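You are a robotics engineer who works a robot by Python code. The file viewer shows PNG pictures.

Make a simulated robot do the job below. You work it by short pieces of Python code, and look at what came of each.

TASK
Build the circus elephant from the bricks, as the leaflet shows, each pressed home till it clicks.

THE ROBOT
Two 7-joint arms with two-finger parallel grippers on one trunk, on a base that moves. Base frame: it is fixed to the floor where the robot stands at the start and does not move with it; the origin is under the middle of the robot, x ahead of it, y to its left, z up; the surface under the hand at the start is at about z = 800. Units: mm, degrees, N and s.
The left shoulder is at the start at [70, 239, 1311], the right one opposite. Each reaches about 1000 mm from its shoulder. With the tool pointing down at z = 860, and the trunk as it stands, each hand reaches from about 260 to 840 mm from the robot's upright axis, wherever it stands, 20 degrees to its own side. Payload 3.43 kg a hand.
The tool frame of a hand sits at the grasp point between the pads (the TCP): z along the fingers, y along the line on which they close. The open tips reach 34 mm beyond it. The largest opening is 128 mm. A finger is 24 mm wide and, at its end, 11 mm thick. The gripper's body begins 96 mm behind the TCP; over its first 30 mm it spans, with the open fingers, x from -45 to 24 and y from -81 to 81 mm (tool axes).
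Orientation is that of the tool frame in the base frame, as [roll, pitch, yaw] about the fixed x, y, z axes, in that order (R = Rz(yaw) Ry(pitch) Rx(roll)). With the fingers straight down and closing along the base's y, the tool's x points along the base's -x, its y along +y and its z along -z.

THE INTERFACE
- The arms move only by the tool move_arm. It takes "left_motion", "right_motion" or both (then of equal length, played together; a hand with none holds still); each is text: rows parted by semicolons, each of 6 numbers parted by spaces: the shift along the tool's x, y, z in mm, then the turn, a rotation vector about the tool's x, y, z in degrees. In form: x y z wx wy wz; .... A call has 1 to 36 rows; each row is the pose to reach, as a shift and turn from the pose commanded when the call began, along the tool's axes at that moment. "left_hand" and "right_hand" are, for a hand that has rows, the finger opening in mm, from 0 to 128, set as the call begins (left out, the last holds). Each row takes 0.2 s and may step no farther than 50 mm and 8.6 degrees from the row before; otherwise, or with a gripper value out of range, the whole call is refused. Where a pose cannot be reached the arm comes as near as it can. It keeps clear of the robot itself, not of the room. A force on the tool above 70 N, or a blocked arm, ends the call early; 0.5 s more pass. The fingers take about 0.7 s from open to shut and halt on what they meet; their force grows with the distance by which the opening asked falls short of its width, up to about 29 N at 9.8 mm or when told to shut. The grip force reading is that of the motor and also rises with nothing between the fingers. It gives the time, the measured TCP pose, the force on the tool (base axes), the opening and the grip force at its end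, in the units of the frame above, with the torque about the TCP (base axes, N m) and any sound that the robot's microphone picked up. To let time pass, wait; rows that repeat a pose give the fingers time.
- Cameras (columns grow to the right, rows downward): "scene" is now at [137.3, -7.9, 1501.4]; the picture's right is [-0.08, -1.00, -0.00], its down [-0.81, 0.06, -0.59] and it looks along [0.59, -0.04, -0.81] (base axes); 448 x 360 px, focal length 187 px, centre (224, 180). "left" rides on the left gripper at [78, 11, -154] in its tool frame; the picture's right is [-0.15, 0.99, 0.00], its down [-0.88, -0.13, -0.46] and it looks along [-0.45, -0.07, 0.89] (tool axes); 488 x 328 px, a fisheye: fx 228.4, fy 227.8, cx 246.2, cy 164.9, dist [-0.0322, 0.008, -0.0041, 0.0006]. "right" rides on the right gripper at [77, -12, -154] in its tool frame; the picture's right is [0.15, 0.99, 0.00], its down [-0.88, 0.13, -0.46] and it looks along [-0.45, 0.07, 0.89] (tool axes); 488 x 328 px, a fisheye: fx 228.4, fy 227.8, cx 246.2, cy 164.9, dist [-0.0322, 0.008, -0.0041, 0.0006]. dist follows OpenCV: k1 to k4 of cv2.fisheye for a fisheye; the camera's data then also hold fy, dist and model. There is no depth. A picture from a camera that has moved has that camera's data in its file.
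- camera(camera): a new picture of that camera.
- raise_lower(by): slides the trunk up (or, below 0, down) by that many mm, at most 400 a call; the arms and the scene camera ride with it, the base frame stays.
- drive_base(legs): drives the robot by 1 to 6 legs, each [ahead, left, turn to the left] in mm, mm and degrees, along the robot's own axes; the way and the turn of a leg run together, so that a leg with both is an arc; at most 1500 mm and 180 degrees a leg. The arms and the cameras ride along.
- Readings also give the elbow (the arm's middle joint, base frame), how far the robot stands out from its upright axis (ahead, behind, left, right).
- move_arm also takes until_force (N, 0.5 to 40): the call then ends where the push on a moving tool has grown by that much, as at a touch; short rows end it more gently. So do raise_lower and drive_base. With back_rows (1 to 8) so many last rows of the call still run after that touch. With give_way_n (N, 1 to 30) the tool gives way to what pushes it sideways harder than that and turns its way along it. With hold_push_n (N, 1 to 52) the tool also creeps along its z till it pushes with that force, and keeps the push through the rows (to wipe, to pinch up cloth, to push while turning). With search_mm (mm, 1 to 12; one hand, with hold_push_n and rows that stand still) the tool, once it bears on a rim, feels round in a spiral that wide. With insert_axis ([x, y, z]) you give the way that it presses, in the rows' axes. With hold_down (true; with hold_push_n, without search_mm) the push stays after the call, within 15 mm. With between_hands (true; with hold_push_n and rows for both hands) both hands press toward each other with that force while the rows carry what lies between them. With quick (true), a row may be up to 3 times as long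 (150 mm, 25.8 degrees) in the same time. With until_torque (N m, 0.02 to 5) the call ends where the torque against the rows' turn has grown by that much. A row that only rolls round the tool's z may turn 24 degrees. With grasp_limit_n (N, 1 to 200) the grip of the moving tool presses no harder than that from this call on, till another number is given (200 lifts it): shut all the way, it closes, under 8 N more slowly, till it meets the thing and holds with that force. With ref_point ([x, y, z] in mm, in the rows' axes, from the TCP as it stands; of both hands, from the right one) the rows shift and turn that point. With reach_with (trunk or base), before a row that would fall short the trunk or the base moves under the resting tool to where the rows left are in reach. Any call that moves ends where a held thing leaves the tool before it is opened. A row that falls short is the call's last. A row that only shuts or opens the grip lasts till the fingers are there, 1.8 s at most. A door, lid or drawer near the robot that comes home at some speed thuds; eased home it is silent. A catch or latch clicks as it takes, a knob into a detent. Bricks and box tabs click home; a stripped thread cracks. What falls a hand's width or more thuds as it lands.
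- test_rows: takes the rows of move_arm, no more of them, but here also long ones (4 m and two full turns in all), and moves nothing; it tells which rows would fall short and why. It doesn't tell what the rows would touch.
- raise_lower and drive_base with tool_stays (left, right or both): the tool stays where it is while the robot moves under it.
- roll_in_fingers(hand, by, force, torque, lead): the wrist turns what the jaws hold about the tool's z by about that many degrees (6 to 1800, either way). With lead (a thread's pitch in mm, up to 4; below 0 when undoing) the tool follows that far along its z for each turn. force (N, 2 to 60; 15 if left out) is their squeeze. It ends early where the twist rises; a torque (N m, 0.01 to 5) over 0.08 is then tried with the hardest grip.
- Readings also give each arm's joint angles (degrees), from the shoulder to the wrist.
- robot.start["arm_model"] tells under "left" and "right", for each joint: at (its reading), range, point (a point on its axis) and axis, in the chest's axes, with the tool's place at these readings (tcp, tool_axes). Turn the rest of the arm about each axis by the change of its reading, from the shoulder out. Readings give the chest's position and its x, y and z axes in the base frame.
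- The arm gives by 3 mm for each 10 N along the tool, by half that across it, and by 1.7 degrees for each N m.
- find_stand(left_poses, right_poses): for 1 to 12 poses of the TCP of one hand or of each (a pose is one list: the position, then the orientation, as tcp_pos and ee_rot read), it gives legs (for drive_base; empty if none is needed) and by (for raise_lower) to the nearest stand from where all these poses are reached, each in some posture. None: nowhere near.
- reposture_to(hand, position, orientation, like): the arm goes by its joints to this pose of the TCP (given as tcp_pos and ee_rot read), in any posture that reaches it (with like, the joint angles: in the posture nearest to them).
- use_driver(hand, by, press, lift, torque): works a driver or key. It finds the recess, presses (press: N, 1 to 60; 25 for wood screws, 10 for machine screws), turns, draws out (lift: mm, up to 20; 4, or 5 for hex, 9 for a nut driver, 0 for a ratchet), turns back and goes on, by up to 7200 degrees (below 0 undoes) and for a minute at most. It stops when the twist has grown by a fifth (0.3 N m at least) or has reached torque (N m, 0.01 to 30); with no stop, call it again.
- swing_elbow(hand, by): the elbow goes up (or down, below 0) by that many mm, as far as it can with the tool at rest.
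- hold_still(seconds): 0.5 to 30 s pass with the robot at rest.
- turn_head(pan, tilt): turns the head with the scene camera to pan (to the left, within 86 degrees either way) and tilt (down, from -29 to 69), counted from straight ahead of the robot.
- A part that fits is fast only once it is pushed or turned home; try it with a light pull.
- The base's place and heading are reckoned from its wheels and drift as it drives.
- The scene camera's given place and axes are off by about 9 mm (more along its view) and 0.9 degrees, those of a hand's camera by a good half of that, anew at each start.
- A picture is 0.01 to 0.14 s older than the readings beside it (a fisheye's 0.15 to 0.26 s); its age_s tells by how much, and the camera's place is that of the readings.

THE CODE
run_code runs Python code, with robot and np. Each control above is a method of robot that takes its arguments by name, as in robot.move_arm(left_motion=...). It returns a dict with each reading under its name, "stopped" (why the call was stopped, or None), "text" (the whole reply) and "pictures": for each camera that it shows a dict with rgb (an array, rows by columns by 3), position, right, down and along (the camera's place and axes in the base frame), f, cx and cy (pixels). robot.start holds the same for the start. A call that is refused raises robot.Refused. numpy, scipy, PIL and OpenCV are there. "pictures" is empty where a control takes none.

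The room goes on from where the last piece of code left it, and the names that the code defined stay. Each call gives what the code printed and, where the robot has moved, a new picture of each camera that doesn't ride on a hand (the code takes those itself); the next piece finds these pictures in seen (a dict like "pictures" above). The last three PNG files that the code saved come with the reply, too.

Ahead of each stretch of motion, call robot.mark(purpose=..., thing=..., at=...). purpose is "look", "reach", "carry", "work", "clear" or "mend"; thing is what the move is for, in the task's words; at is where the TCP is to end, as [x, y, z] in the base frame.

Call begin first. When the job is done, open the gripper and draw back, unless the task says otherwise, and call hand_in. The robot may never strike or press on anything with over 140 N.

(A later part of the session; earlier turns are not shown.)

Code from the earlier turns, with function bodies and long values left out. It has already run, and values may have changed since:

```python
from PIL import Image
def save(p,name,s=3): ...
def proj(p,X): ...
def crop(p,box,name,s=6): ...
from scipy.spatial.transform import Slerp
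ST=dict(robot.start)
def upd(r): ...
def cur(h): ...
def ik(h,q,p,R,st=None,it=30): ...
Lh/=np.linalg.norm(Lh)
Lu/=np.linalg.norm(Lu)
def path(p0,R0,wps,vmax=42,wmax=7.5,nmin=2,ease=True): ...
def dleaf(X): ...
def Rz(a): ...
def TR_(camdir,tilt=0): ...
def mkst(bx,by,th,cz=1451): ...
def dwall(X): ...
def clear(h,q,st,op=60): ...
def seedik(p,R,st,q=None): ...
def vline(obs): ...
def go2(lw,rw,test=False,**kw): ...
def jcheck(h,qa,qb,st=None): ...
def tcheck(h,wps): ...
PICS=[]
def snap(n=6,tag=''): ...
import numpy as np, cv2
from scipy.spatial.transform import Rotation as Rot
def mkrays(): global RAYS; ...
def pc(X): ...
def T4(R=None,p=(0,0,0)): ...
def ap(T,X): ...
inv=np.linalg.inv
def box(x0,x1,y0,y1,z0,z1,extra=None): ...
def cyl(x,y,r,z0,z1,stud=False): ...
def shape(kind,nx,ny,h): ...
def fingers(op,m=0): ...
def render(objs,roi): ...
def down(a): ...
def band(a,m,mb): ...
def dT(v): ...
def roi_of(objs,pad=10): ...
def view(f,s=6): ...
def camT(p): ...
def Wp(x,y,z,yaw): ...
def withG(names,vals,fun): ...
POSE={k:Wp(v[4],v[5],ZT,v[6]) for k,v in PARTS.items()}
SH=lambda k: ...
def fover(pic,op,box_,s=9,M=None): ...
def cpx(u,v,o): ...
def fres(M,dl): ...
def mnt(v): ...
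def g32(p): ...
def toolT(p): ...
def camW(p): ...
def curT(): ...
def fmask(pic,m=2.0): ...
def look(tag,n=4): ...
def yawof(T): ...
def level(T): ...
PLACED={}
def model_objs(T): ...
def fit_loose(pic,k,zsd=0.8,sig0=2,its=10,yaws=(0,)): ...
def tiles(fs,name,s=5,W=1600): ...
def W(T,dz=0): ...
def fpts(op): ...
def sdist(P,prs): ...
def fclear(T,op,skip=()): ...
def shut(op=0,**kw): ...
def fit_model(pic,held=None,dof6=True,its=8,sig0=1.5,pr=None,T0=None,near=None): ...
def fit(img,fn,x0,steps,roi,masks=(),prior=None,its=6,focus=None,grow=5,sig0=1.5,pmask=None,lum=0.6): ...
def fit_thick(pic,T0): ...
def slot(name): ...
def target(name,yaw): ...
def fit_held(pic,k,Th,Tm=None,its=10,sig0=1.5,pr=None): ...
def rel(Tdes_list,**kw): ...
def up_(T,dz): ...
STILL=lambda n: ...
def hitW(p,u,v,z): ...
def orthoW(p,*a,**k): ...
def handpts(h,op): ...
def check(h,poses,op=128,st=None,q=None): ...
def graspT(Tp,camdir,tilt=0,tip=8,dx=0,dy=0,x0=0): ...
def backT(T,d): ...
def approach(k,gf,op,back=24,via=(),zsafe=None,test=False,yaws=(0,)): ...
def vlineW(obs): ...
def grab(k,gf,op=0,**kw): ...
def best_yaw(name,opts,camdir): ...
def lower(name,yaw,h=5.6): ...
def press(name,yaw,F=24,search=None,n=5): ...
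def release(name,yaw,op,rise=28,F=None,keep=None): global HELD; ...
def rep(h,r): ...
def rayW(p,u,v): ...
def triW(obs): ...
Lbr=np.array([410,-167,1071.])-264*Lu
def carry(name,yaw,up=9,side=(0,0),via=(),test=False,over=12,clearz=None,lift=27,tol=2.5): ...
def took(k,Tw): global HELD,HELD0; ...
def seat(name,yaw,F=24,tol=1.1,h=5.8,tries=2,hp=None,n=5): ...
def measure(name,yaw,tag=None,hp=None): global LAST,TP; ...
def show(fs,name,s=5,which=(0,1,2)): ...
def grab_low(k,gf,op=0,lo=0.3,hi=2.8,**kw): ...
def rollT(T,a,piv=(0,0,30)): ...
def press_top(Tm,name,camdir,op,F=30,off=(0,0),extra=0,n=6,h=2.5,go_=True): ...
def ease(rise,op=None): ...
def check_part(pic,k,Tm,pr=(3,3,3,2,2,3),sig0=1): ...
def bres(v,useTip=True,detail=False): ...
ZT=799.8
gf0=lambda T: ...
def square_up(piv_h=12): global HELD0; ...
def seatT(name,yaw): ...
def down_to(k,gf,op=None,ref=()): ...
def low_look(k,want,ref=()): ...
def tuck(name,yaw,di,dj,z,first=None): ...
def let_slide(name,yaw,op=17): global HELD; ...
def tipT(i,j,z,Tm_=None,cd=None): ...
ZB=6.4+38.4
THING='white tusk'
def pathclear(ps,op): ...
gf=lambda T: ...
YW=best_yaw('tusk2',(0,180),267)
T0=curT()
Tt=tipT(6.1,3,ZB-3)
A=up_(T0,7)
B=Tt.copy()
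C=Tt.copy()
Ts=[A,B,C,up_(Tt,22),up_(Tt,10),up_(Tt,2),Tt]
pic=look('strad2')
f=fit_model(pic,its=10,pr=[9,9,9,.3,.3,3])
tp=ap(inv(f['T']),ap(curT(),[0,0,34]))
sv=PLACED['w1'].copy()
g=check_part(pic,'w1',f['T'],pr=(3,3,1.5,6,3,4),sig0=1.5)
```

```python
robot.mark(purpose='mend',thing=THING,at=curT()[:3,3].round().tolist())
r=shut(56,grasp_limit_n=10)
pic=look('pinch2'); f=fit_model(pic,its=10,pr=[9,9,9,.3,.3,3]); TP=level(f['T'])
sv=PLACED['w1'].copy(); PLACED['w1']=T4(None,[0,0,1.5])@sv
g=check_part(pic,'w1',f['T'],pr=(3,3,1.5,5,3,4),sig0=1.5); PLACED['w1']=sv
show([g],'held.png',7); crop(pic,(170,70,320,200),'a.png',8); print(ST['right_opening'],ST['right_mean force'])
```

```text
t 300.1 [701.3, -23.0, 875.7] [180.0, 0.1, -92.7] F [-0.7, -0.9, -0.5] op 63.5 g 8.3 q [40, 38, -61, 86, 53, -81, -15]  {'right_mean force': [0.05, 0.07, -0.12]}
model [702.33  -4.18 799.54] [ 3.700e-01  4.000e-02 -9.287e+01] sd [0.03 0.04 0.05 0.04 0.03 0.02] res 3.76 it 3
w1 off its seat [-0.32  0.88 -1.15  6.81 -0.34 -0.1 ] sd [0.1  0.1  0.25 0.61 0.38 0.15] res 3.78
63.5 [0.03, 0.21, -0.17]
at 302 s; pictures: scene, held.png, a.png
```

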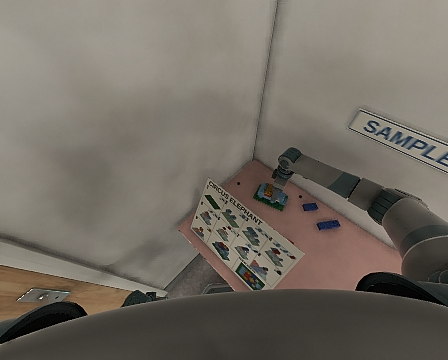

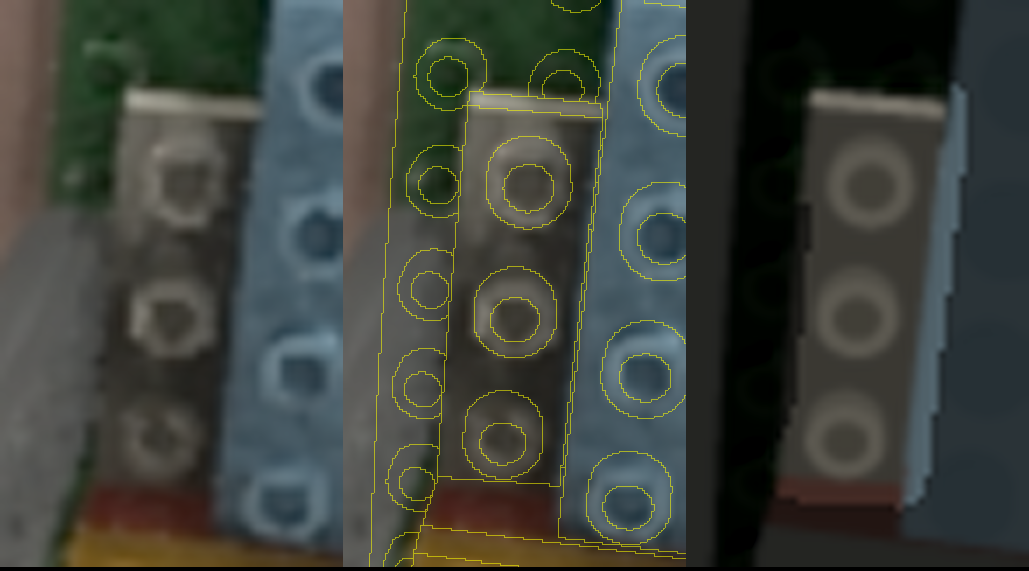

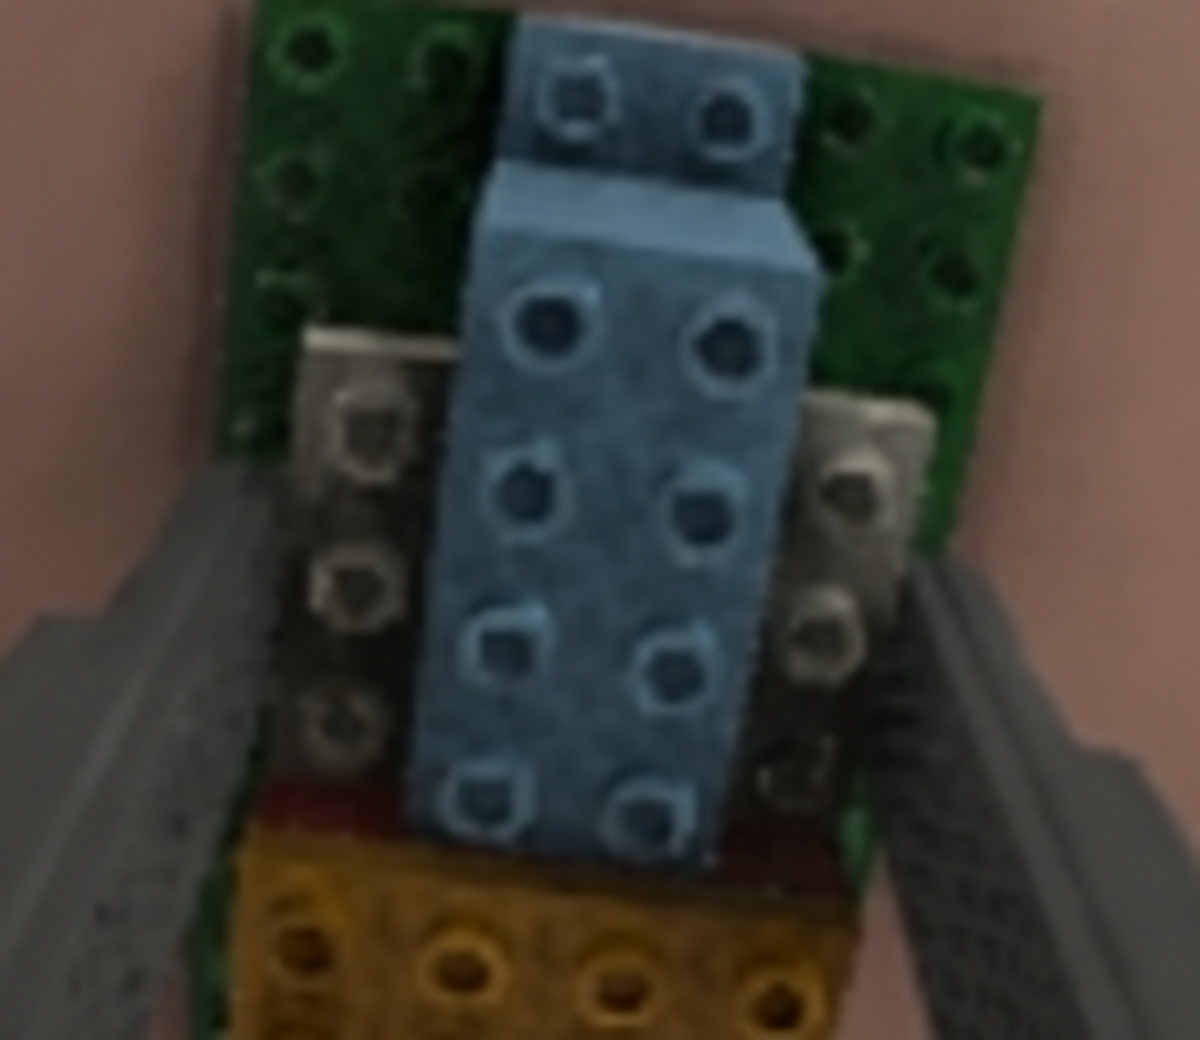

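```python
Tt=tipT(6.05,3+(19.2-35.5)/16,ZB+17); T0=curT()
robot.mark(purpose='reach',thing=THING,at=Tt[:3,3].round().tolist())
B=Tt.copy(); B[:2,3]=(T0[:2,3]+Tt[:2,3])/2; B[2,3]+=2.5
r=rel([T0,up_(T0,9),up_(T0,20),B,Tt,Tt],right_hand=71,grasp_limit_n=200)
pic=look('over_t2'); f=fit_model(pic,its=10,pr=[9,9,9,.3,.3,3]); TP=level(f['T'])
tp=ap(inv(f['T']),ap(curT(),[0,0,34])); print('tips i, far finger inner face j, z',tp[0]/16+5,tp[1]+ST['right_opening']/2,tp[2]-ZB)
g=check_part(pic,'w1',f['T'],pr=(3,3,1.5,3,3,4),sig0=1.5)
show([g],'held.png',7); crop(pic,(150,70,300,200),'a.png',8)
```

```text
t 304.1 [684.1, -20.7, 896.6] [180.0, 0.1, -92.7] F [0.5, -0.6, 0.1] op 71.4 g 0.1 q [40, 39, -61, 91, 53, -84, -12]  
model [701.57  -4.93 800.08] [ 3.40e-01  9.00e-02 -9.28e+01] sd [0.04 0.03 0.05 0.03 0.03 0.02] res 3.76 it 4
tips i, far finger inner face j, z 6.033036031234383 19.029958039019746 17.64736823518861
w1 off its seat [-0.7   0.93  0.01  3.72  1.86 -0.26] sd [0.12 0.21 0.48 0.94 0.51 0.37] res 3.56
at 305 s; pictures: scene, held.png, a.png
```

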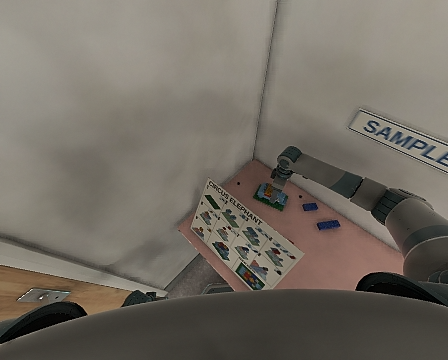

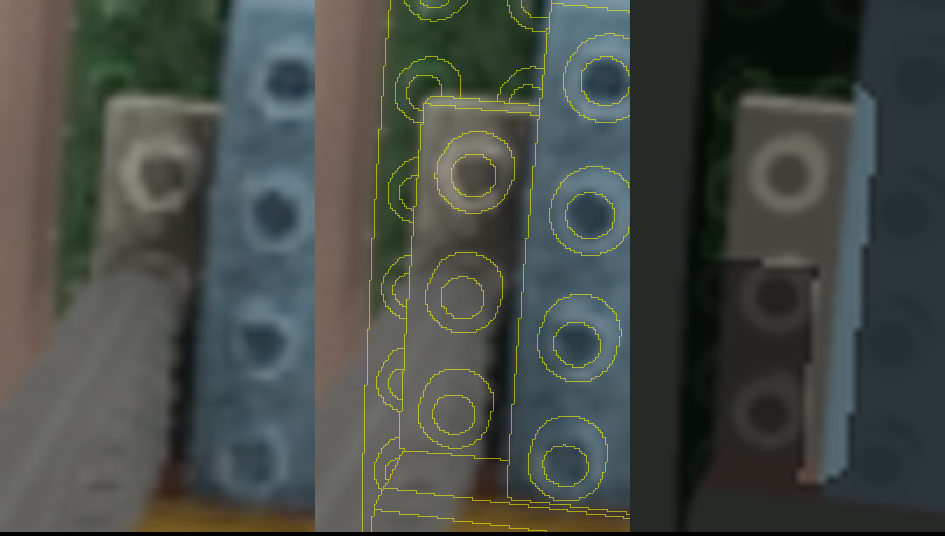

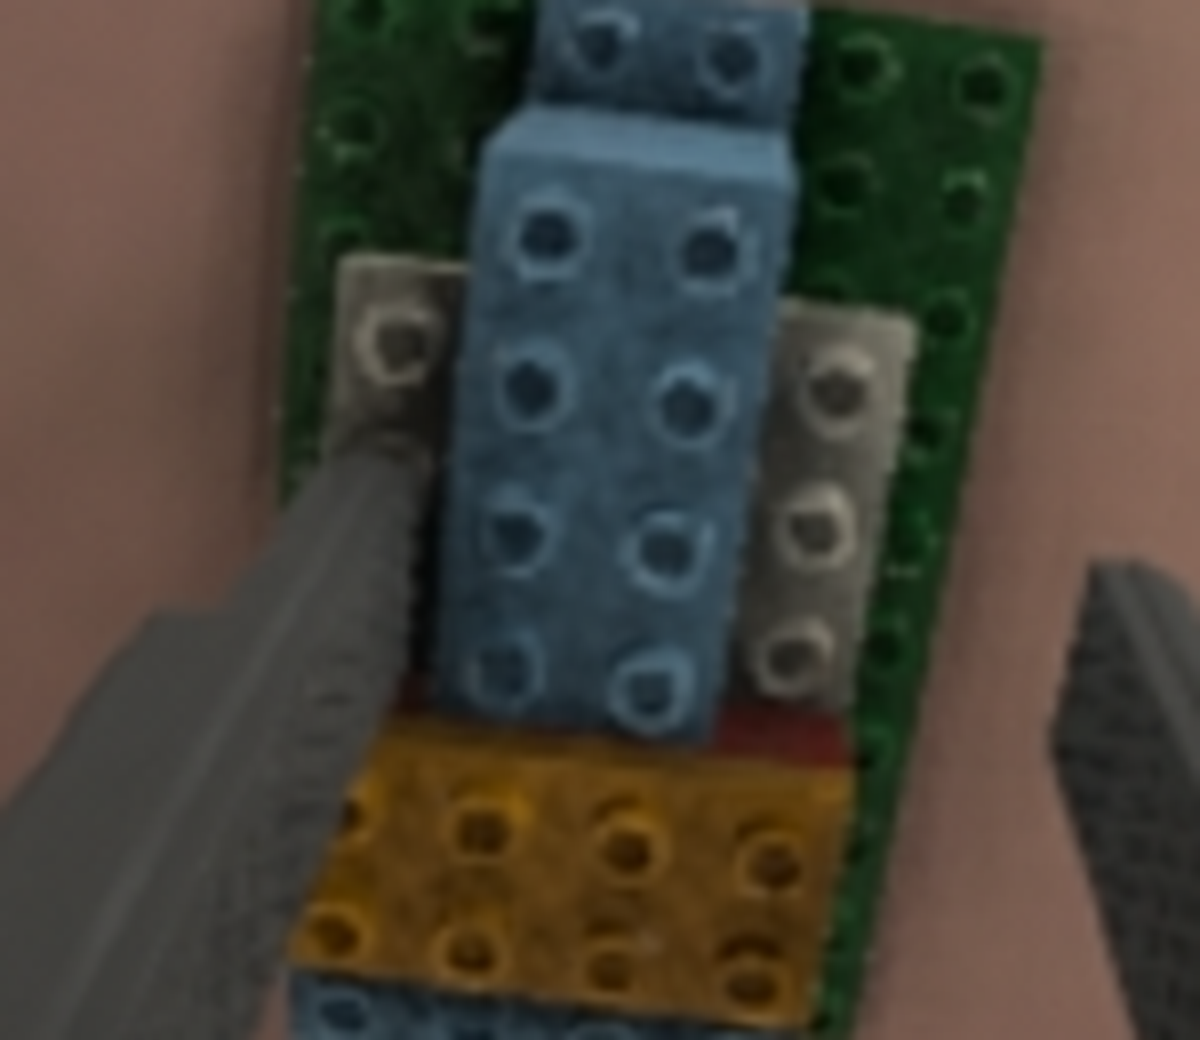

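```python
Tt=tipT(6.05,3+(19.2-35.5)/16,ZB+11)
robot.mark(purpose='work',thing=THING,at=Tt[:3,3].round().tolist())
r=upd(robot.move_arm(right_motion=STILL(6),hold_push_n=22)); rep('right',r)
print('over flush',(curT()[:3,3]-Tt[:3,3]).round(2))
```

```text
t 306.0 [683.7, -21.0, 888.5] [-178.7, -0.1, -92.7] F [-2.7, -3.1, 21.0] op 71.1 g 0.0 q [39, 38, -61, 90, 51, -83, -12]  {'right_mean force': [-1.23, -1.44, 11.26], 'heard': 'click'}
over flush [-0.77 -0.09 -1.38]
at 306 s; pictures: scene
```

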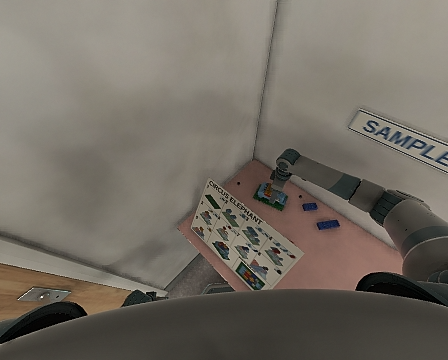

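```python
POSE['red2'][2,3]=ZT
def opts(k,cds,tilts,op,tip=7):
    for cd_ in cds:
        for tilt in tilts:
            Tg=graspT(POSE[k],cd_,tilt,tip=tip)
            ps=path(*cur('right'),[W(Tg,60),W(Tg)],vmax=30)
            q=np.array(ST['right_joint angles'])
            for p,R in ps[:-3]: q,e=ik('right',q,p,R,None)
            ck=check('right',[W(backT(Tg,40)),W(backT(Tg,20)),W(Tg)],op,q=q)
            print(k,round(cd_),tilt,ck['leaf'],ck['wall'][:3],ck['short'],ck['q'],fclear(Tg,op,skip=(k,)))
opts('red2',(265,355,175),(0,5,10,14),48)
opts('brow',(247.4,427.4,67.4),(0,8,15,22,-8,-15),48)
```

```text
red2 265 0 [18.0, 31.0, 31.0, 244.0] [219.0, 253.0, 162.0] 0.0 [17.0, 52.0, -65.0, 116.0, 38.0, -76.0, 7.0] {'brow': 28.4, 'plate': 123.9, 'ears': 130.8, 'hat': 141.6}
red2 265 5 [19.0, 35.0, 35.0, 258.0] [215.0, 248.0, 163.0] 0.0 [15.0, 55.0, -63.0, 117.0, 37.0, -69.0, 6.0] {'brow': 28.4, 'plate': 126.8, 'ears': 128.3, 'hat': 141.7}
red2 265 10 [21.0, 39.0, 40.0, 272.0] [212.0, 243.0, 165.0] 0.0 [12.0, 57.0, -62.0, 117.0, 36.0, -62.0, 5.0] {'brow': 28.5, 'ears': 125.9, 'plate': 127.1, 'hat': 141.8}
red2 265 14 [23.0, 45.0, 46.0, 281.0] [209.0, 238.0, 167.0] 0.0 [9.0, 59.0, -61.0, 117.0, 36.0, -55.0, 4.0] {'brow': 28.7, 'ears': 124.1, 'plate': 127.3, 'hat': 142.0}
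red2 355 0 [33.0, 31.0, 31.0, 254.0] [205.0, 253.0, 125.0] 0.0 [31.0, 55.0, -84.0, 116.0, 40.0, -69.0, -75.0] {'brow': 2.2, 'hat': 108.9, 'plate': 137.1, 'ears': 141.7}
red2 355 5 [50.0, 53.0, 54.0, 257.0] [183.0, 227.0, 123.0] 0.0 [31.0, 55.0, -81.0, 113.0, 48.0, -67.0, -81.0] {'brow': 2.0, 'hat': 108.7, 'plate': 136.1, 'ears': 138.4}
red2 355 10 [69.0, 74.0, 77.0, 257.0] [162.0, 201.0, 122.0] 0.0 [31.0, 55.0, -79.0, 110.0, 56.0, -66.0, -87.0] {'brow': 1.7, 'hat': 108.5, 'plate': 133.1, 'ears': 135.1}
red2 355 14 [86.0, 90.0, 95.0, 257.0] [146.0, 180.0, 122.0] 0.0 [31.0, 55.0, -77.0, 107.0, 62.0, -66.0, -92.0] {'brow': 1.6, 'hat': 108.3, 'plate': 130.5, 'ears': 132.6}
red2 175 0 [4.0, 31.0, 31.0, 228.0] [244.0, 253.0, 227.0] 0.0 [3.0, 45.0, -42.0, 116.0, 34.0, -85.0, 84.0] {'brow': 2.2, 'hat': 108.9, 'plate': 137.1, 'ears': 141.7}
red2 175 5 [1.0, 8.0, 8.0, 228.0] [259.0, 269.0, 239.0] 0.0 [1.0, 44.0, -43.0, 118.0, 26.0, -85.0, 86.0] {'brow': 2.5, 'hat': 109.7, 'plate': 137.3, 'ears': 143.9}
red2 175 10 [2.0, -15.0, -15.0, 228.0] [271.0, 285.0, 253.0] 0.0 [-1.0, 43.0, -44.0, 120.0, 19.0, -86.0, 88.0] {'brow': 3.3, 'hat': 110.5, 'plate': 137.5, 'ears': 144.0}
red2 175 14 [3.0, -34.0, -34.0, 228.0] [280.0, 297.0, 266.0] 0.0 [-3.0, 42.0, -45.0, 121.0, 13.0, -87.0, 90.0] {'brow': 3.6, 'hat': 111.2, 'plate': 137.7, 'ears': 144.2}
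brow 247 0 [17.0, 25.0, 25.0, 201.0] [225.0, 260.0, 177.0] 0.0 [19.0, 44.0, -61.0, 111.0, 38.0, -82.0, 22.0] {'red2': 25.7, 'hat': 82.2, 'plate': 99.2, 'm_w2': 116.9}
brow 247 8 [16.0, 21.0, 21.0, 223.0] [228.0, 262.0, 181.0] 0.0 [15.0, 48.0, -59.0, 115.0, 33.0, -73.0, 23.0] {'red2': 24.3, 'hat': 82.3, 'plate': 100.6, 'm_w2': 121.8}
brow 247 15 [15.0, 17.0, 17.0, 243.0] [230.0, 265.0, 188.0] 0.0 [10.0, 51.0, -57.0, 117.0, 29.0, -64.0, 24.0] {'red2': 22.1, 'hat': 82.6, 'plate': 100.9, 'm_w2': 126.0}
brow 247 22 [13.0, 13.0, 13.0, 258.0] [232.0, 267.0, 197.0] 0.0 [5.0, 53.0, -55.0, 117.0, 24.0, -55.0, 25.0] {'red2': 20.1, 'hat': 83.1, 'plate': 101.4, 'm_w2': 129.8}
brow 247 -8 [19.0, 29.0, 30.0, 176.0] [222.0, 255.0, 175.0] 0.0 [23.0, 41.0, -63.0, 107.0, 42.0, -90.0, 22.0] {'red2': 25.8, 'hat': 79.9, 'plate': 96.1, 'm_w2': 110.2}
brow 247 -15 [23.0, 33.0, 33.0, 156.0] [219.0, 247.0, 176.0] 0.0 [27.0, 37.0, -64.0, 103.0, 46.0, -97.0, 21.0] {'red2': 26.1, 'hat': 76.7, 'plate': 93.4, 'm_w2': 104.7}
brow 427 0 [15.0, 25.0, 25.0, 234.0] [227.0, 260.0, 100.0] 0.0 [46.0, 48.0, -99.0, 111.0, 44.0, -66.0, -139.0] {'red2': 25.7, 'hat': 82.2, 'plate': 99.2, 'm_w2': 116.9}
brow 427 8 [16.0, 30.0, 30.0, 217.0] [224.0, 255.0, 105.0] 0.0 [47.0, 44.0, -96.0, 107.0, 52.0, -74.0, -144.0] {'red2': 25.8, 'hat': 79.9, 'plate': 96.1, 'm_w2': 110.2}
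brow 427 15 [18.0, 34.0, 34.0, 201.0] [212.0, 248.0, 112.0] 0.0 [47.0, 40.0, -94.0, 103.0, 58.0, -81.0, -146.0] {'red2': 26.1, 'hat': 76.7, 'plate': 93.4, 'm_w2': 104.7}
brow 427 22 [23.0, 38.0, 38.0, 183.0] [186.0, 212.0, 122.0] 0.0 [47.0, 36.0, -93.0, 97.0, 62.0, -87.0, -149.0] {'red2': 26.6, 'hat': 72.4, 'plate': 90.7, 'm_w2': 99.6}
brow 427 -8 [15.0, 21.0, 21.0, 250.0] [230.0, 262.0, 98.0] 0.0 [46.0, 51.0, -102.0, 115.0, 35.0, -58.0, -134.0] {'red2': 24.3, 'hat': 82.3, 'plate': 100.6, 'm_w2': 121.8}
brow 427 -15 [15.0, 17.0, 17.0, 261.0] [232.0, 265.0, 99.0] 0.0 [45.0, 54.0, -105.0, 117.0, 25.0, -52.0, -128.0] {'red2': 22.1, 'hat': 82.6, 'plate': 100.9, 'm_w2': 126.0}
brow 67 0 [15.0, 25.0, 25.0, 234.0] [227.0, 260.0, 100.0] 0.0 [46.0, 48.0, -99.0, 111.0, 44.0, -66.0, -139.0] {'red2': 25.7, 'hat': 82.2, 'plate': 99.2, 'm_w2': 116.9}
brow 67 8 [16.0, 30.0, 30.0, 217.0] [224.0, 255.0, 105.0] 0.0 [47.0, 44.0, -96.0, 107.0, 52.0, -74.0, -144.0] {'red2': 25.8, 'hat': 79.9, 'plate': 96.1, 'm_w2': 110.2}
brow 67 15 [18.0, 34.0, 34.0, 201.0] [212.0, 248.0, 112.0] 0.0 [47.0, 40.0, -94.0, 103.0, 58.0, -81.0, -146.0] {'red2': 26.1, 'hat': 76.7, 'plate': 93.4, 'm_w2': 104.7}
brow 67 22 [23.0, 38.0, 38.0, 183.0] [186.0, 212.0, 122.0] 0.0 [47.0, 36.0, -93.0, 97.0, 62.0, -87.0, -149.0] {'red2': 26.6, 'hat': 72.4, 'plate': 90.7, 'm_w2': 99.6}
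brow 67 -8 [15.0, 21.0, 21.0, 250.0] [230.0, 262.0, 98.0] 0.0 [46.0, 51.0, -102.0, 115.0, 35.0, -58.0, -134.0] {'red2': 24.3, 'hat': 82.3, 'plate': 100.6, 'm_w2': 121.8}
brow 67 -15 [15.0, 17.0, 17.0, 261.0] [232.0, 265.0, 99.0] 0.0 [45.0, 54.0, -105.0, 117.0, 25.0, -52.0, -128.0] {'red2': 22.1, 'hat': 82.6, 'plate': 100.9, 'm_w2': 126.0}
at 306 s; pictures: none, as the robot has not moved
```

```python
from PIL import ImageDraw
def leafover(p,name,s=3,hand=False):
    im=Image.fromarray(np.clip(p['rgb'],0,255).astype(np.uint8)); im=im.resize((im.width*s,im.height*s),Image.BICUBIC); d=ImageDraw.Draw(im)
    q=dict(p)
    if hand:
        C=camW(p); q.update(position=C[:3,3],right=C[:3,0],down=C[:3,1],along=C[:3,2])
    cs=[Lbr,Lbr+410*Lh,Lbr+410*Lh+264*Lu,Lbr+264*Lu,Lbr]
    for a,b in zip(cs[:-1],cs[1:]):
        P=np.linspace(a,b,80); uv=(proj(q,P)+0.5)*s
        for u,v in uv: d.ellipse([u-1,v-1,u+1,v+1],fill=(255,255,0))
    im.save(name)
p=snap(3,'leafchk'); leafover(p,'a.png',3,True)
ps_=robot.camera(camera='scene')['pictures']['scene']; leafover(ps_,'b.png',5); Image.open('b.png').crop((800,650,1900,1550)).save('b.png')
```

```text
at 306 s; pictures: a.png, b.png
```

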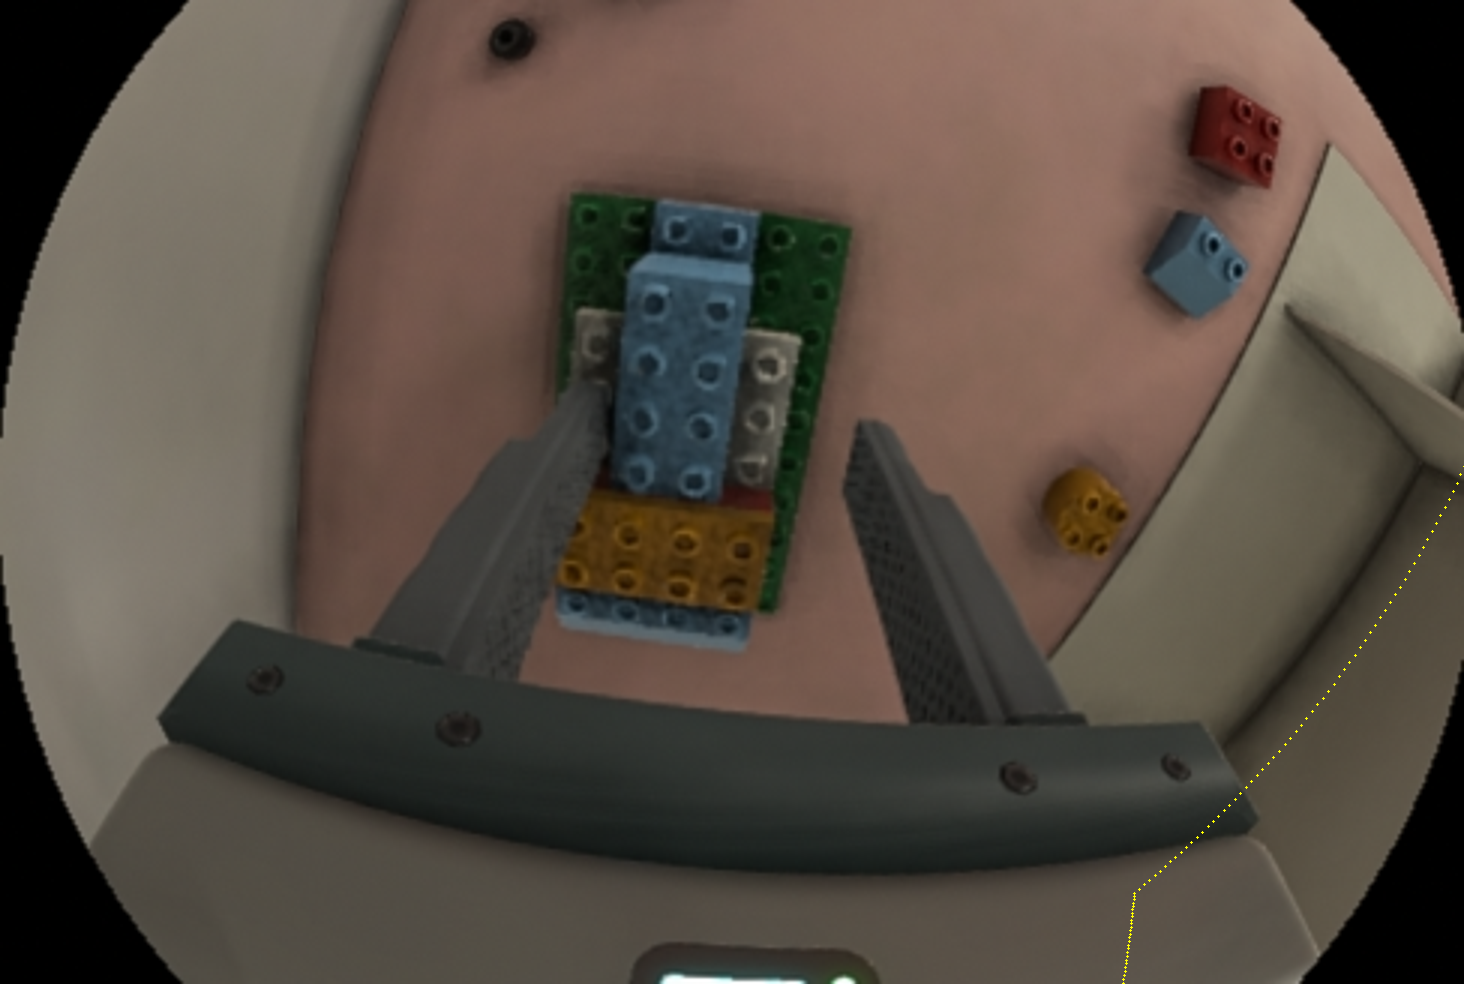

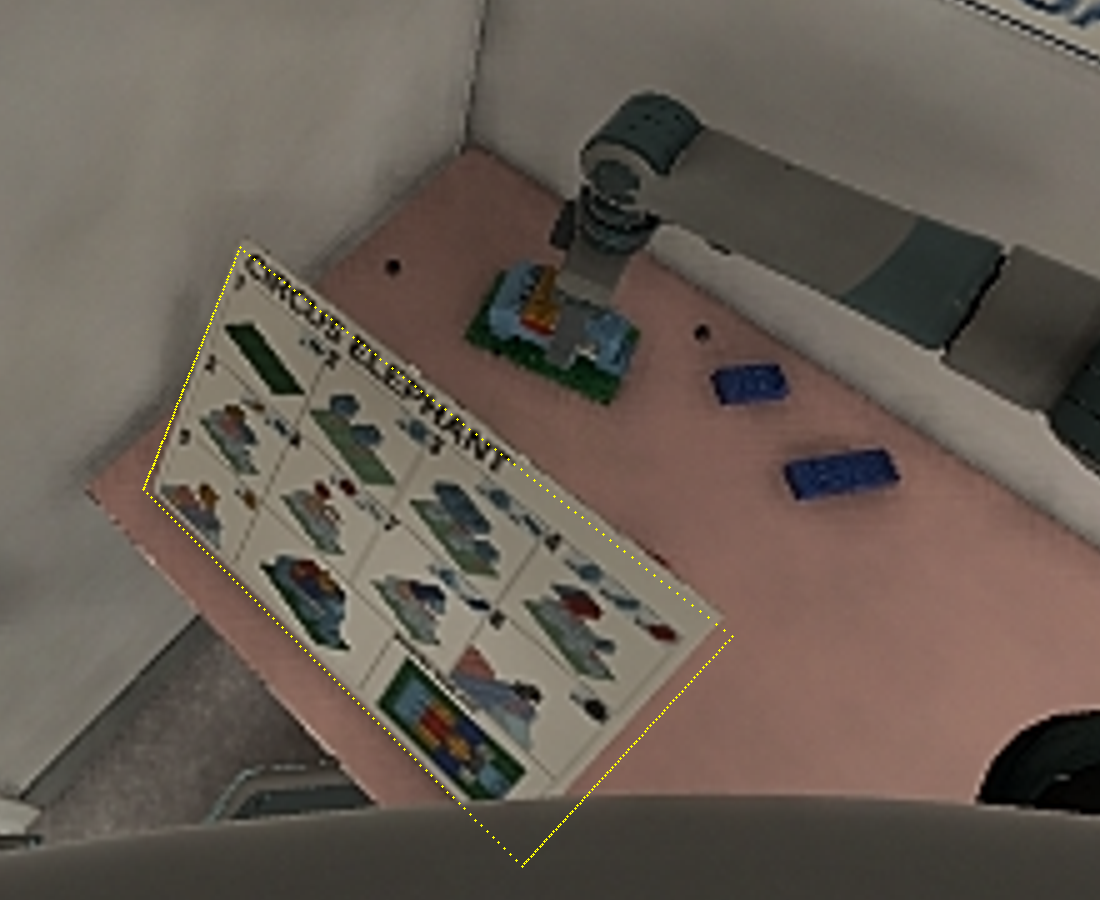

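```python
for uv in [(1330,146),(1290,265),(1215,413),(1130,548),(1050,660),(1288,305),(1420,462),(1228,748),(1462,320)]:
    X=hitW(p,(uv[0]/3-.5,uv[1]/3-.5),ZT+1.5) if hitW.__code__.co_argcount==3 else hitW(p,uv[0]/3-.5,uv[1]/3-.5,ZT+1.5)
    print(uv,np.round(X,1),'along',round((X-Lbr)@Lh,1),'out',round((X-Lbr)[:2]@[0.9628,-0.27],1))
top=Lbr+264*Lu; print('top edge out',(top-Lbr)[:2]@[0.9628,-0.27])
for k in ('red2','brow','hat'):
    g=fit_loose(p,k,zsd=0.7); X=g['T'][:3,3]; print(k,'along',round((X-Lbr)@Lh,1),'out',round((X-Lbr)[:2]@[0.9628,-0.27],1))
```

```text
(1330, 146) [ 433.7 -177.   801.3] along -6.5 out 163.9
(1290, 265) [ 450.  -114.   801.3] along 58.7 out 162.6
(1215, 413) [475.2 -38.7 801.3] along 138.0 out 166.5
(1130, 548) [497.4  32.  801.3] along 211.9 out 168.8
(1050, 660) [517.   98.2 801.3] along 281.0 out 169.8
(1288, 305) [445.7 -96.1 801.3] along 74.7 out 153.7
(1420, 462) [275.4 -41.2 801.3] along 81.6 out -25.2
(1228, 748) [333.5 178.7 801.3] along 308.9 out -28.6
(1462, 320) [ 272.5 -133.7  801.3] along -8.2 out -3.0
top edge out 138.39344739490647
red2 [ 501.8 -155.7  799.7] yaw -5.2 moved [-1.  -2.1 -0.1] sd [0.2  0.1  0.26 0.24] res 4.06
red2 along 32.5 out 223.7
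brow [511.9 -97.2 799.8] yaw 67.5 moved [-1.2 -1.3  0. ] sd [0.08 0.16 0.23 0.22] res 2.71
brow along 91.5 out 217.6
hat [535.   12.4 798.6] yaw -12.5 moved [-1.5 -0.9 -1.2] sd [0.26 0.13 0.36 0.47] res 3.45
hat along 203.2 out 210.3
at 306 s; pictures: none, as the robot has not moved
```

```python
POSE['red2']=T4(Rz(-5.2),[501.8,-155.7,ZT]); POSE['brow']=T4(Rz(67.5),[511.9,-97.2,ZT]); POSE['hat']=T4(Rz(-12.5),[535.5,12.7,ZT])
r=ease(28)
THING='red 2x2 brick'
gf=lambda T:graspT(T,yawof(T)-90,0,tip=7.5)
Tg=gf(POSE['red2']); T0=curT(); sl=Slerp([0,1],Rot.from_matrix([T0[:3,:3],Tg[:3,:3]]))
via=[(np.array([668,-35,927.]),sl(0.1).as_matrix()),(np.array([590,-100,905.]),sl(0.6).as_matrix()),(np.array([522,-146,876.]),sl(1).as_matrix())]
g=approach('red2',gf,48,back=24,via=via)
```

```text
t 307.2 [684.6, -20.4, 913.6] [179.9, 0.0, -92.7] F [0.3, -0.2, 0.1] op 71.4 g 0.0 q [40, 40, -60, 93, 54, -86, -11]  
grasp [ 501.8 -155.7  841.3] {'red2': 9.4, 'brow': 29.3, 'plate': 126.0, 'ears': 129.9} on the way ('red2', 14.1) {'leaf': [26.0, 30.0, 30.0, 199.0], 'wall': [91.0, 125.0, 125.0, 107.0], 'short': np.float64(0.0), 'q': [17.0, 53.0, -65.0, 116.0, 38.0, -76.0, 7.0], 'el': [493.0, -476.0, 1185.0]}
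t 309.3 [502.7, -155.9, 867.8] [-179.8, 0.0, -95.1] F [0.2, -0.6, 0.4] op 48.4 g 0.1 q [17, 54, -63, 121, 38, -79, 9]  
red2 [ 503.2 -155.7  799.8] yaw -5.0 moved [1.4 0.  0. ] sd [0.04 0.11 0.26 0.16] res 2.93
at 310 s; pictures: scene, c.png
```

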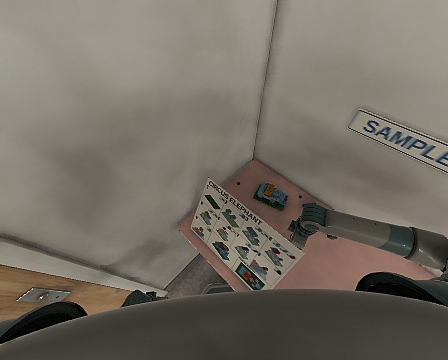

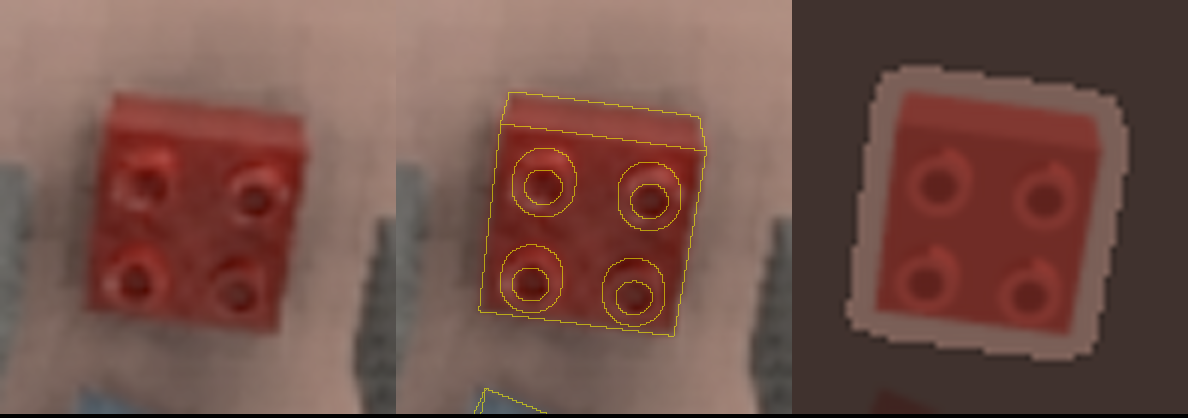

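```python
gf=lambda T:graspT(T,yawof(T)-90,0,tip=8)
robot.mark(purpose='reach',thing=THING,at=gf(POSE['red2'])[:3,3].round().tolist())
if grab('red2',gf):
    square_up()
    YW=best_yaw('red2',(0,90,180,270),267)
    r=carry('red2',YW,up=9,via=[(540,-140,0.2),(620,-70,0.6)],lift=32)
    if r is not None: E=measure('red2',YW)
```

```text
t 310.9 [502.3, -154.0, 841.1] [179.9, -0.1, -95.2] F [0.2, -0.6, 0.4] op 48.4 g 0.1 q [16, 53, -64, 117, 37, -77, 7]  
t 311.6 [501.9, -154.0, 841.1] [179.9, -0.1, -95.2] F [-0.2, -0.1, -0.2] op 30.6 g 28.7 q [16, 53, -64, 117, 37, -77, 7]  {'right_mean force': [-0.04, 0.21, 0.04]}
in hand [ 1.45  0.   41.29]
slot yaw 90 camdir 267.2 fingers {'m_ypl': 2.7, 'm_red4': 9.1, 'm_rump': 10.8, 'm_head': 16.3}
carry 15 ('ypl', 4.4) {'leaf': [16.0, 30.0, 33.0, 174.0], 'wall': [74.0, 109.0, 109.0, 108.0], 'short': np.float64(0.0), 'q': [43.0, 35.0, -60.0, 86.0, 53.0, -87.0, -13.0], 'el': [583.0, -301.0, 1195.0]}
t 314.9 [702.1, 11.5, 920.3] [-179.9, -0.3, -92.9] F [0.4, 1.0, 0.1] op 30.6 g 28.9 q [43, 35, -60, 88, 53, -87, -12]  
model [701.76  -5.   800.28] [ 4.200e-01  6.000e-02 -9.281e+01] sd [0.05 0.04 0.11 0.04 0.06 0.03] res 3.93 it 6
held red2 [-0.96  0.21 41.79] change [-0.21  2.41 -0.51 -0.18 -0.1  -0.52] sd [0.09 0.12 0.24 0.18 0.22 0.18] res 2.79
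part in its slot frame [0.04 1.11 7.71] [-0.44  0.12 -0.6 ]
at 315 s; pictures: scene, model.png, held.png
```

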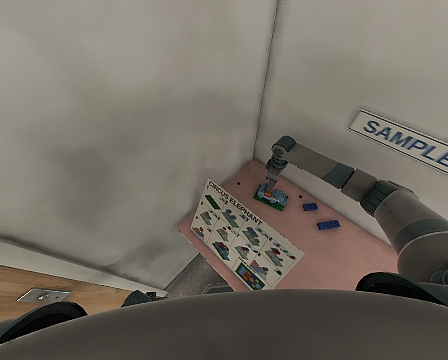

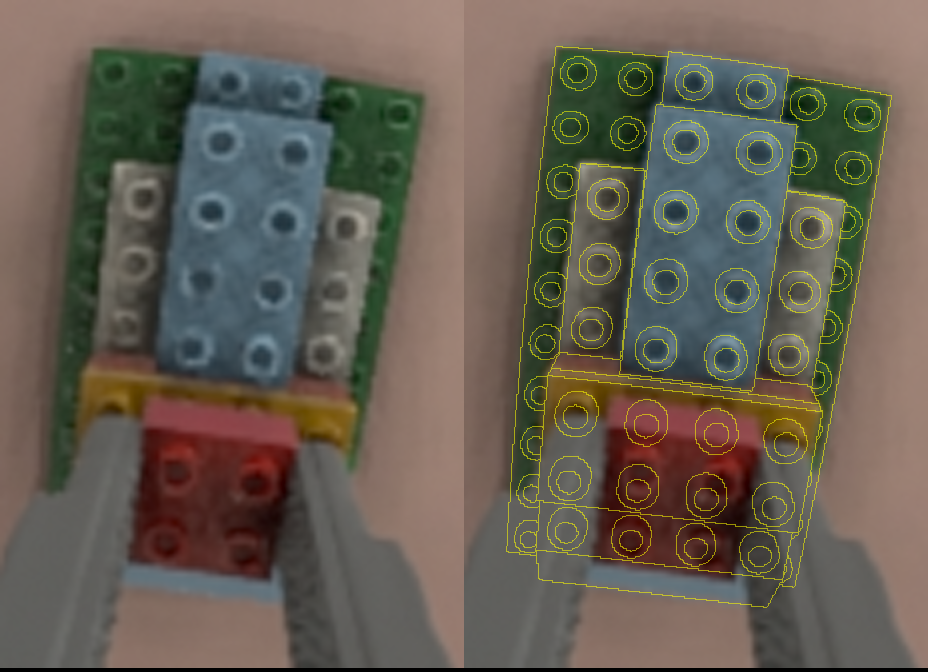

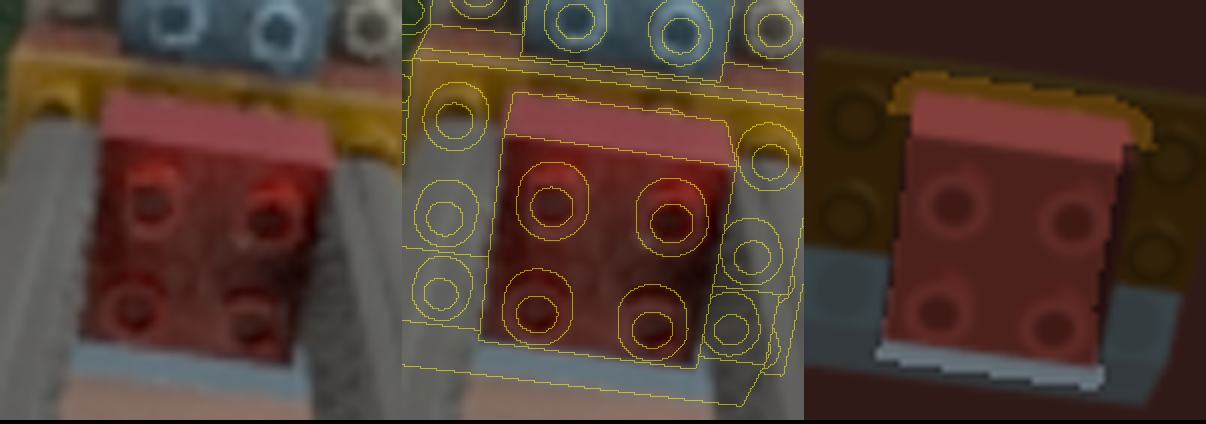

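```python
r=seat('red2',YW,F=24); print(r.get('heard'))
```

```text
t 316.2 [702.5, 11.0, 918.7] [179.9, -0.1, -91.9] F [-0.2, -0.2, 0.2] op 30.6 g 28.7 q [43, 36, -60, 87, 54, -87, -14]  
model [701.52  -3.89 800.76] [ 2.900e-01  1.000e-02 -9.263e+01] sd [0.05 0.04 0.1  0.04 0.05 0.03] res 3.96 it 8
held red2 [-1.16  0.34 42.  ] change [-0.34  2.61 -0.72  0.04 -0.03 -0.43] sd [0.1  0.14 0.26 0.19 0.23 0.2 ] res 2.73
part in its slot frame [0.36 0.12 5.44] [0.03 0.36 0.3 ]
t 317.9 [703.5, 10.9, 913.2] [-180.0, 0.0, -92.0] F [-2.7, -3.3, 21.9] op 30.6 g 28.9 q [43, 35, -60, 86, 53, -86, -14]  {'right_mean force': [-1.08, -2.1, 10.77], 'heard': 'click'}
from seat [ 1.24 -0.09  0.04]
click
at 318 s; pictures: scene, model.png, held.png
```

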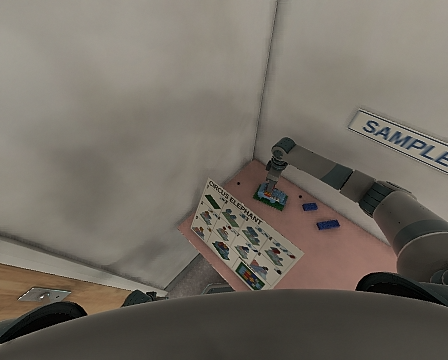

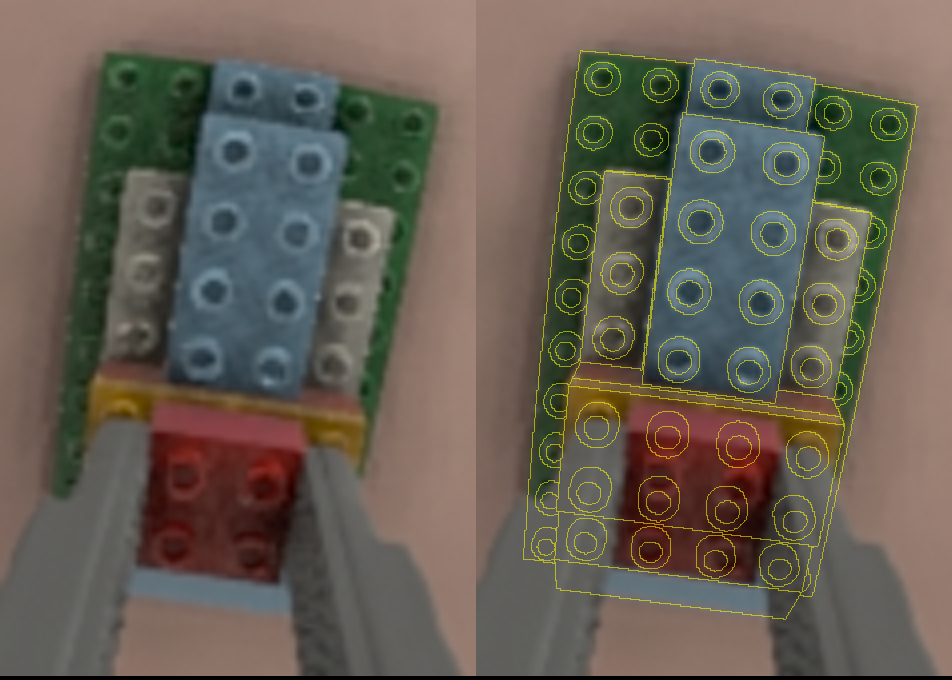

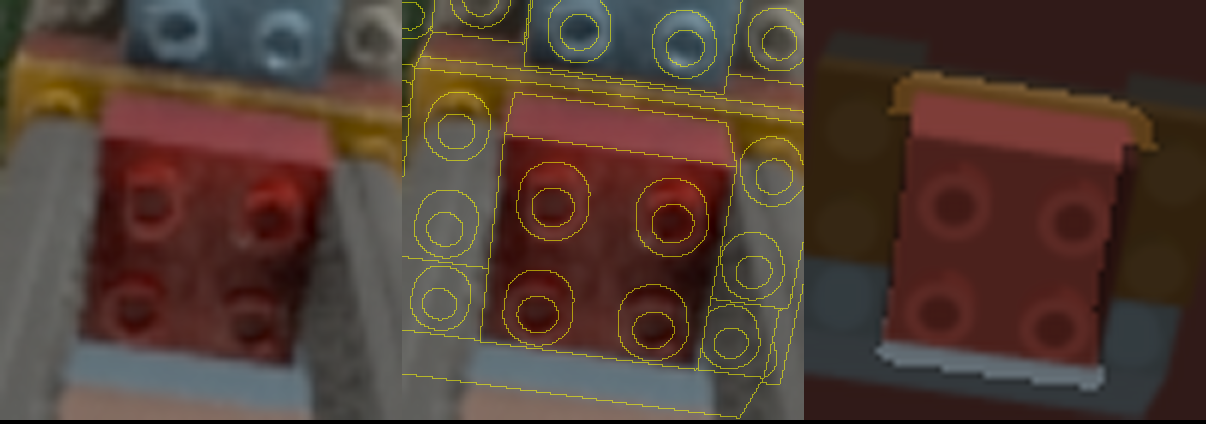

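```python
r=release('red2',YW,46,rise=26)
THING='dark-blue 2x6 brick (ears)'
gf=lambda T:graspT(T,yawof(T)-90,0,tip=6)
Tg=gf(POSE['ears']); T0=curT(); sl=Slerp([0,1],Rot.from_matrix([T0[:3,:3],Tg[:3,:3]]))
via=[(np.array([700,-20,947.]),sl(0.1).as_matrix()),(np.array([688,-150,925.]),sl(0.6).as_matrix()),(np.array([676,-272,885.]),sl(1).as_matrix())]
g=approach('ears',gf,113,back=28,via=via)
```

```text
t 318.5 [703.4, 10.9, 913.3] [-180.0, 0.0, -92.0] F [0.2, -1.0, 7.7] op 30.6 g 29.2 q [43, 35, -60, 86, 53, -86, -14]  
t 320.3 [702.1, 10.3, 934.4] [-180.0, -0.1, -92.0] F [-0.3, -0.2, 0.2] op 45.6 g 0.0 q [44, 36, -60, 90, 54, -89, -13]  
grasp [ 674.2 -296.   839.8] {'ears': 9.9, 'spare': 74.9, 'plate': 147.4, 'm_b22': 148.2} on the way ('ears', 16.4) {'leaf': [145.0, 183.0, 198.0, 191.0], 'wall': [7.0, 48.0, 48.0, 102.0], 'short': np.float64(0.0), 'q': [12.0, 62.0, -46.0, 94.0, 57.0, -64.0, 22.0], 'el': [493.0, -529.0, 1242.0]}
NOT MOVED every row is in reach
at 320 s; pictures: scene
```

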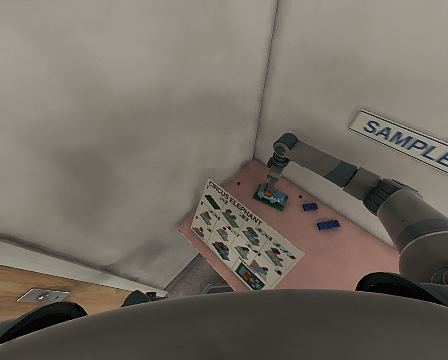

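```python
for tilt in (0,4,6,8):
    gf=lambda T:graspT(T,yawof(T)-90,tilt,tip=5)
    Tg=gf(POSE['ears']); T0=curT(); sl=Slerp([0,1],Rot.from_matrix([T0[:3,:3],Tg[:3,:3]]))
    via=[(np.array([698,-20,947.]),sl(0.1).as_matrix()),(np.array([675,-150,925.]),sl(0.6).as_matrix()),(np.array([662,-275,885.]),sl(1).as_matrix())]
    g=approach('ears',gf,113,back=28,via=via,test=True)
```

```text
grasp [ 674.2 -296.   838.8] {'ears': 9.9, 'spare': 74.9, 'plate': 147.1, 'm_b22': 148.1} on the way ('ears', 15.8) {'leaf': [144.0, 182.0, 198.0, 191.0], 'wall': [7.0, 48.0, 48.0, 103.0], 'short': np.float64(0.0), 'q': [12.0, 62.0, -46.0, 94.0, 57.0, -63.0, 22.0], 'el': [493.0, -528.0, 1241.0]}
NOT MOVED every row is in reach
grasp [ 672.2 -297.3  839.6] {'ears': 9.9, 'spare': 74.9, 'e1': 148.9, 'plate': 149.4} on the way ('ears', 15.9) {'leaf': [144.0, 182.0, 198.0, 192.0], 'wall': [15.0, 56.0, 60.0, 103.0], 'short': np.float64(0.0), 'q': [9.0, 64.0, -45.0, 96.0, 55.0, -58.0, 25.0], 'el': [486.0, -540.0, 1249.0]}
NOT MOVED every row is in reach
grasp [ 671.3 -298.   839.9] {'ears': 9.9, 'spare': 75.0, 'e1': 149.0, 'plate': 150.5} on the way ('ears', 16.0) {'leaf': [144.0, 182.0, 198.0, 192.0], 'wall': [18.0, 60.0, 66.0, 103.0], 'short': np.float64(0.0), 'q': [7.0, 65.0, -45.0, 97.0, 53.0, -56.0, 26.0], 'el': [482.0, -545.0, 1252.0]}
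NOT MOVED every row is in reach
grasp [ 670.3 -298.7  840.1] {'ears': 9.9, 'spare': 75.0, 'e1': 149.0, 'plate': 151.7} on the way ('ears', 16.1) {'leaf': [144.0, 182.0, 198.0, 192.0], 'wall': [22.0, 64.0, 72.0, 103.0], 'short': np.float64(0.0), 'q': [6.0, 65.0, -44.0, 98.0, 52.0, -53.0, 28.0], 'el': [479.0, -550.0, 1256.0]}
NOT MOVED every row is in reach
at 320 s; pictures: scene
```

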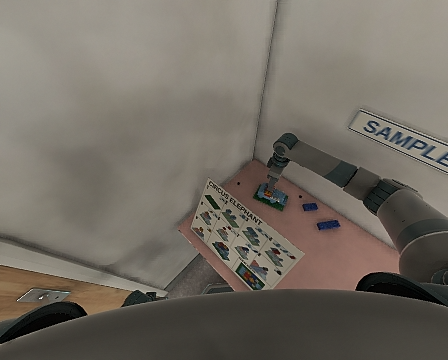

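```python
gf=lambda T:graspT(T,yawof(T)-90,6,tip=4.5)
Tg=gf(POSE['ears']); T0=curT(); sl=Slerp([0,1],Rot.from_matrix([T0[:3,:3],Tg[:3,:3]]))
via=[(np.array([698,-20,945.]),sl(0.1).as_matrix()),(np.array([678,-150,925.]),sl(0.6).as_matrix()),(np.array([666,-278,886.]),sl(1).as_matrix())]
g=approach('ears',gf,113,back=28,via=via)
if g is not None: save(PICS[-1],'a.png',3)
```

```text
grasp [ 671.3 -298.   839.4] {'ears': 9.9, 'spare': 75.0, 'e1': 149.0, 'plate': 150.4} on the way ('ears', 15.7) {'leaf': [144.0, 182.0, 197.0, 191.0], 'wall': [18.0, 60.0, 66.0, 104.0], 'short': np.float64(0.0), 'q': [7.0, 64.0, -45.0, 97.0, 53.0, -56.0, 26.0], 'el': [482.0, -545.0, 1252.0]}
t 322.9 [667.3, -302.3, 866.4] [-179.9, 5.9, -145.2] F [-0.5, -0.5, -0.3] op 112.5 g 0.1 q [6, 68, -43, 103, 54, -58, 29]  
ears [ 673.5 -295.4  798.1] yaw -54.7 moved [-0.7  0.6 -1.7] sd [0.03 0.06 0.1  0.05] res 2.7
at 323 s; pictures: scene, c.png, a.png
```

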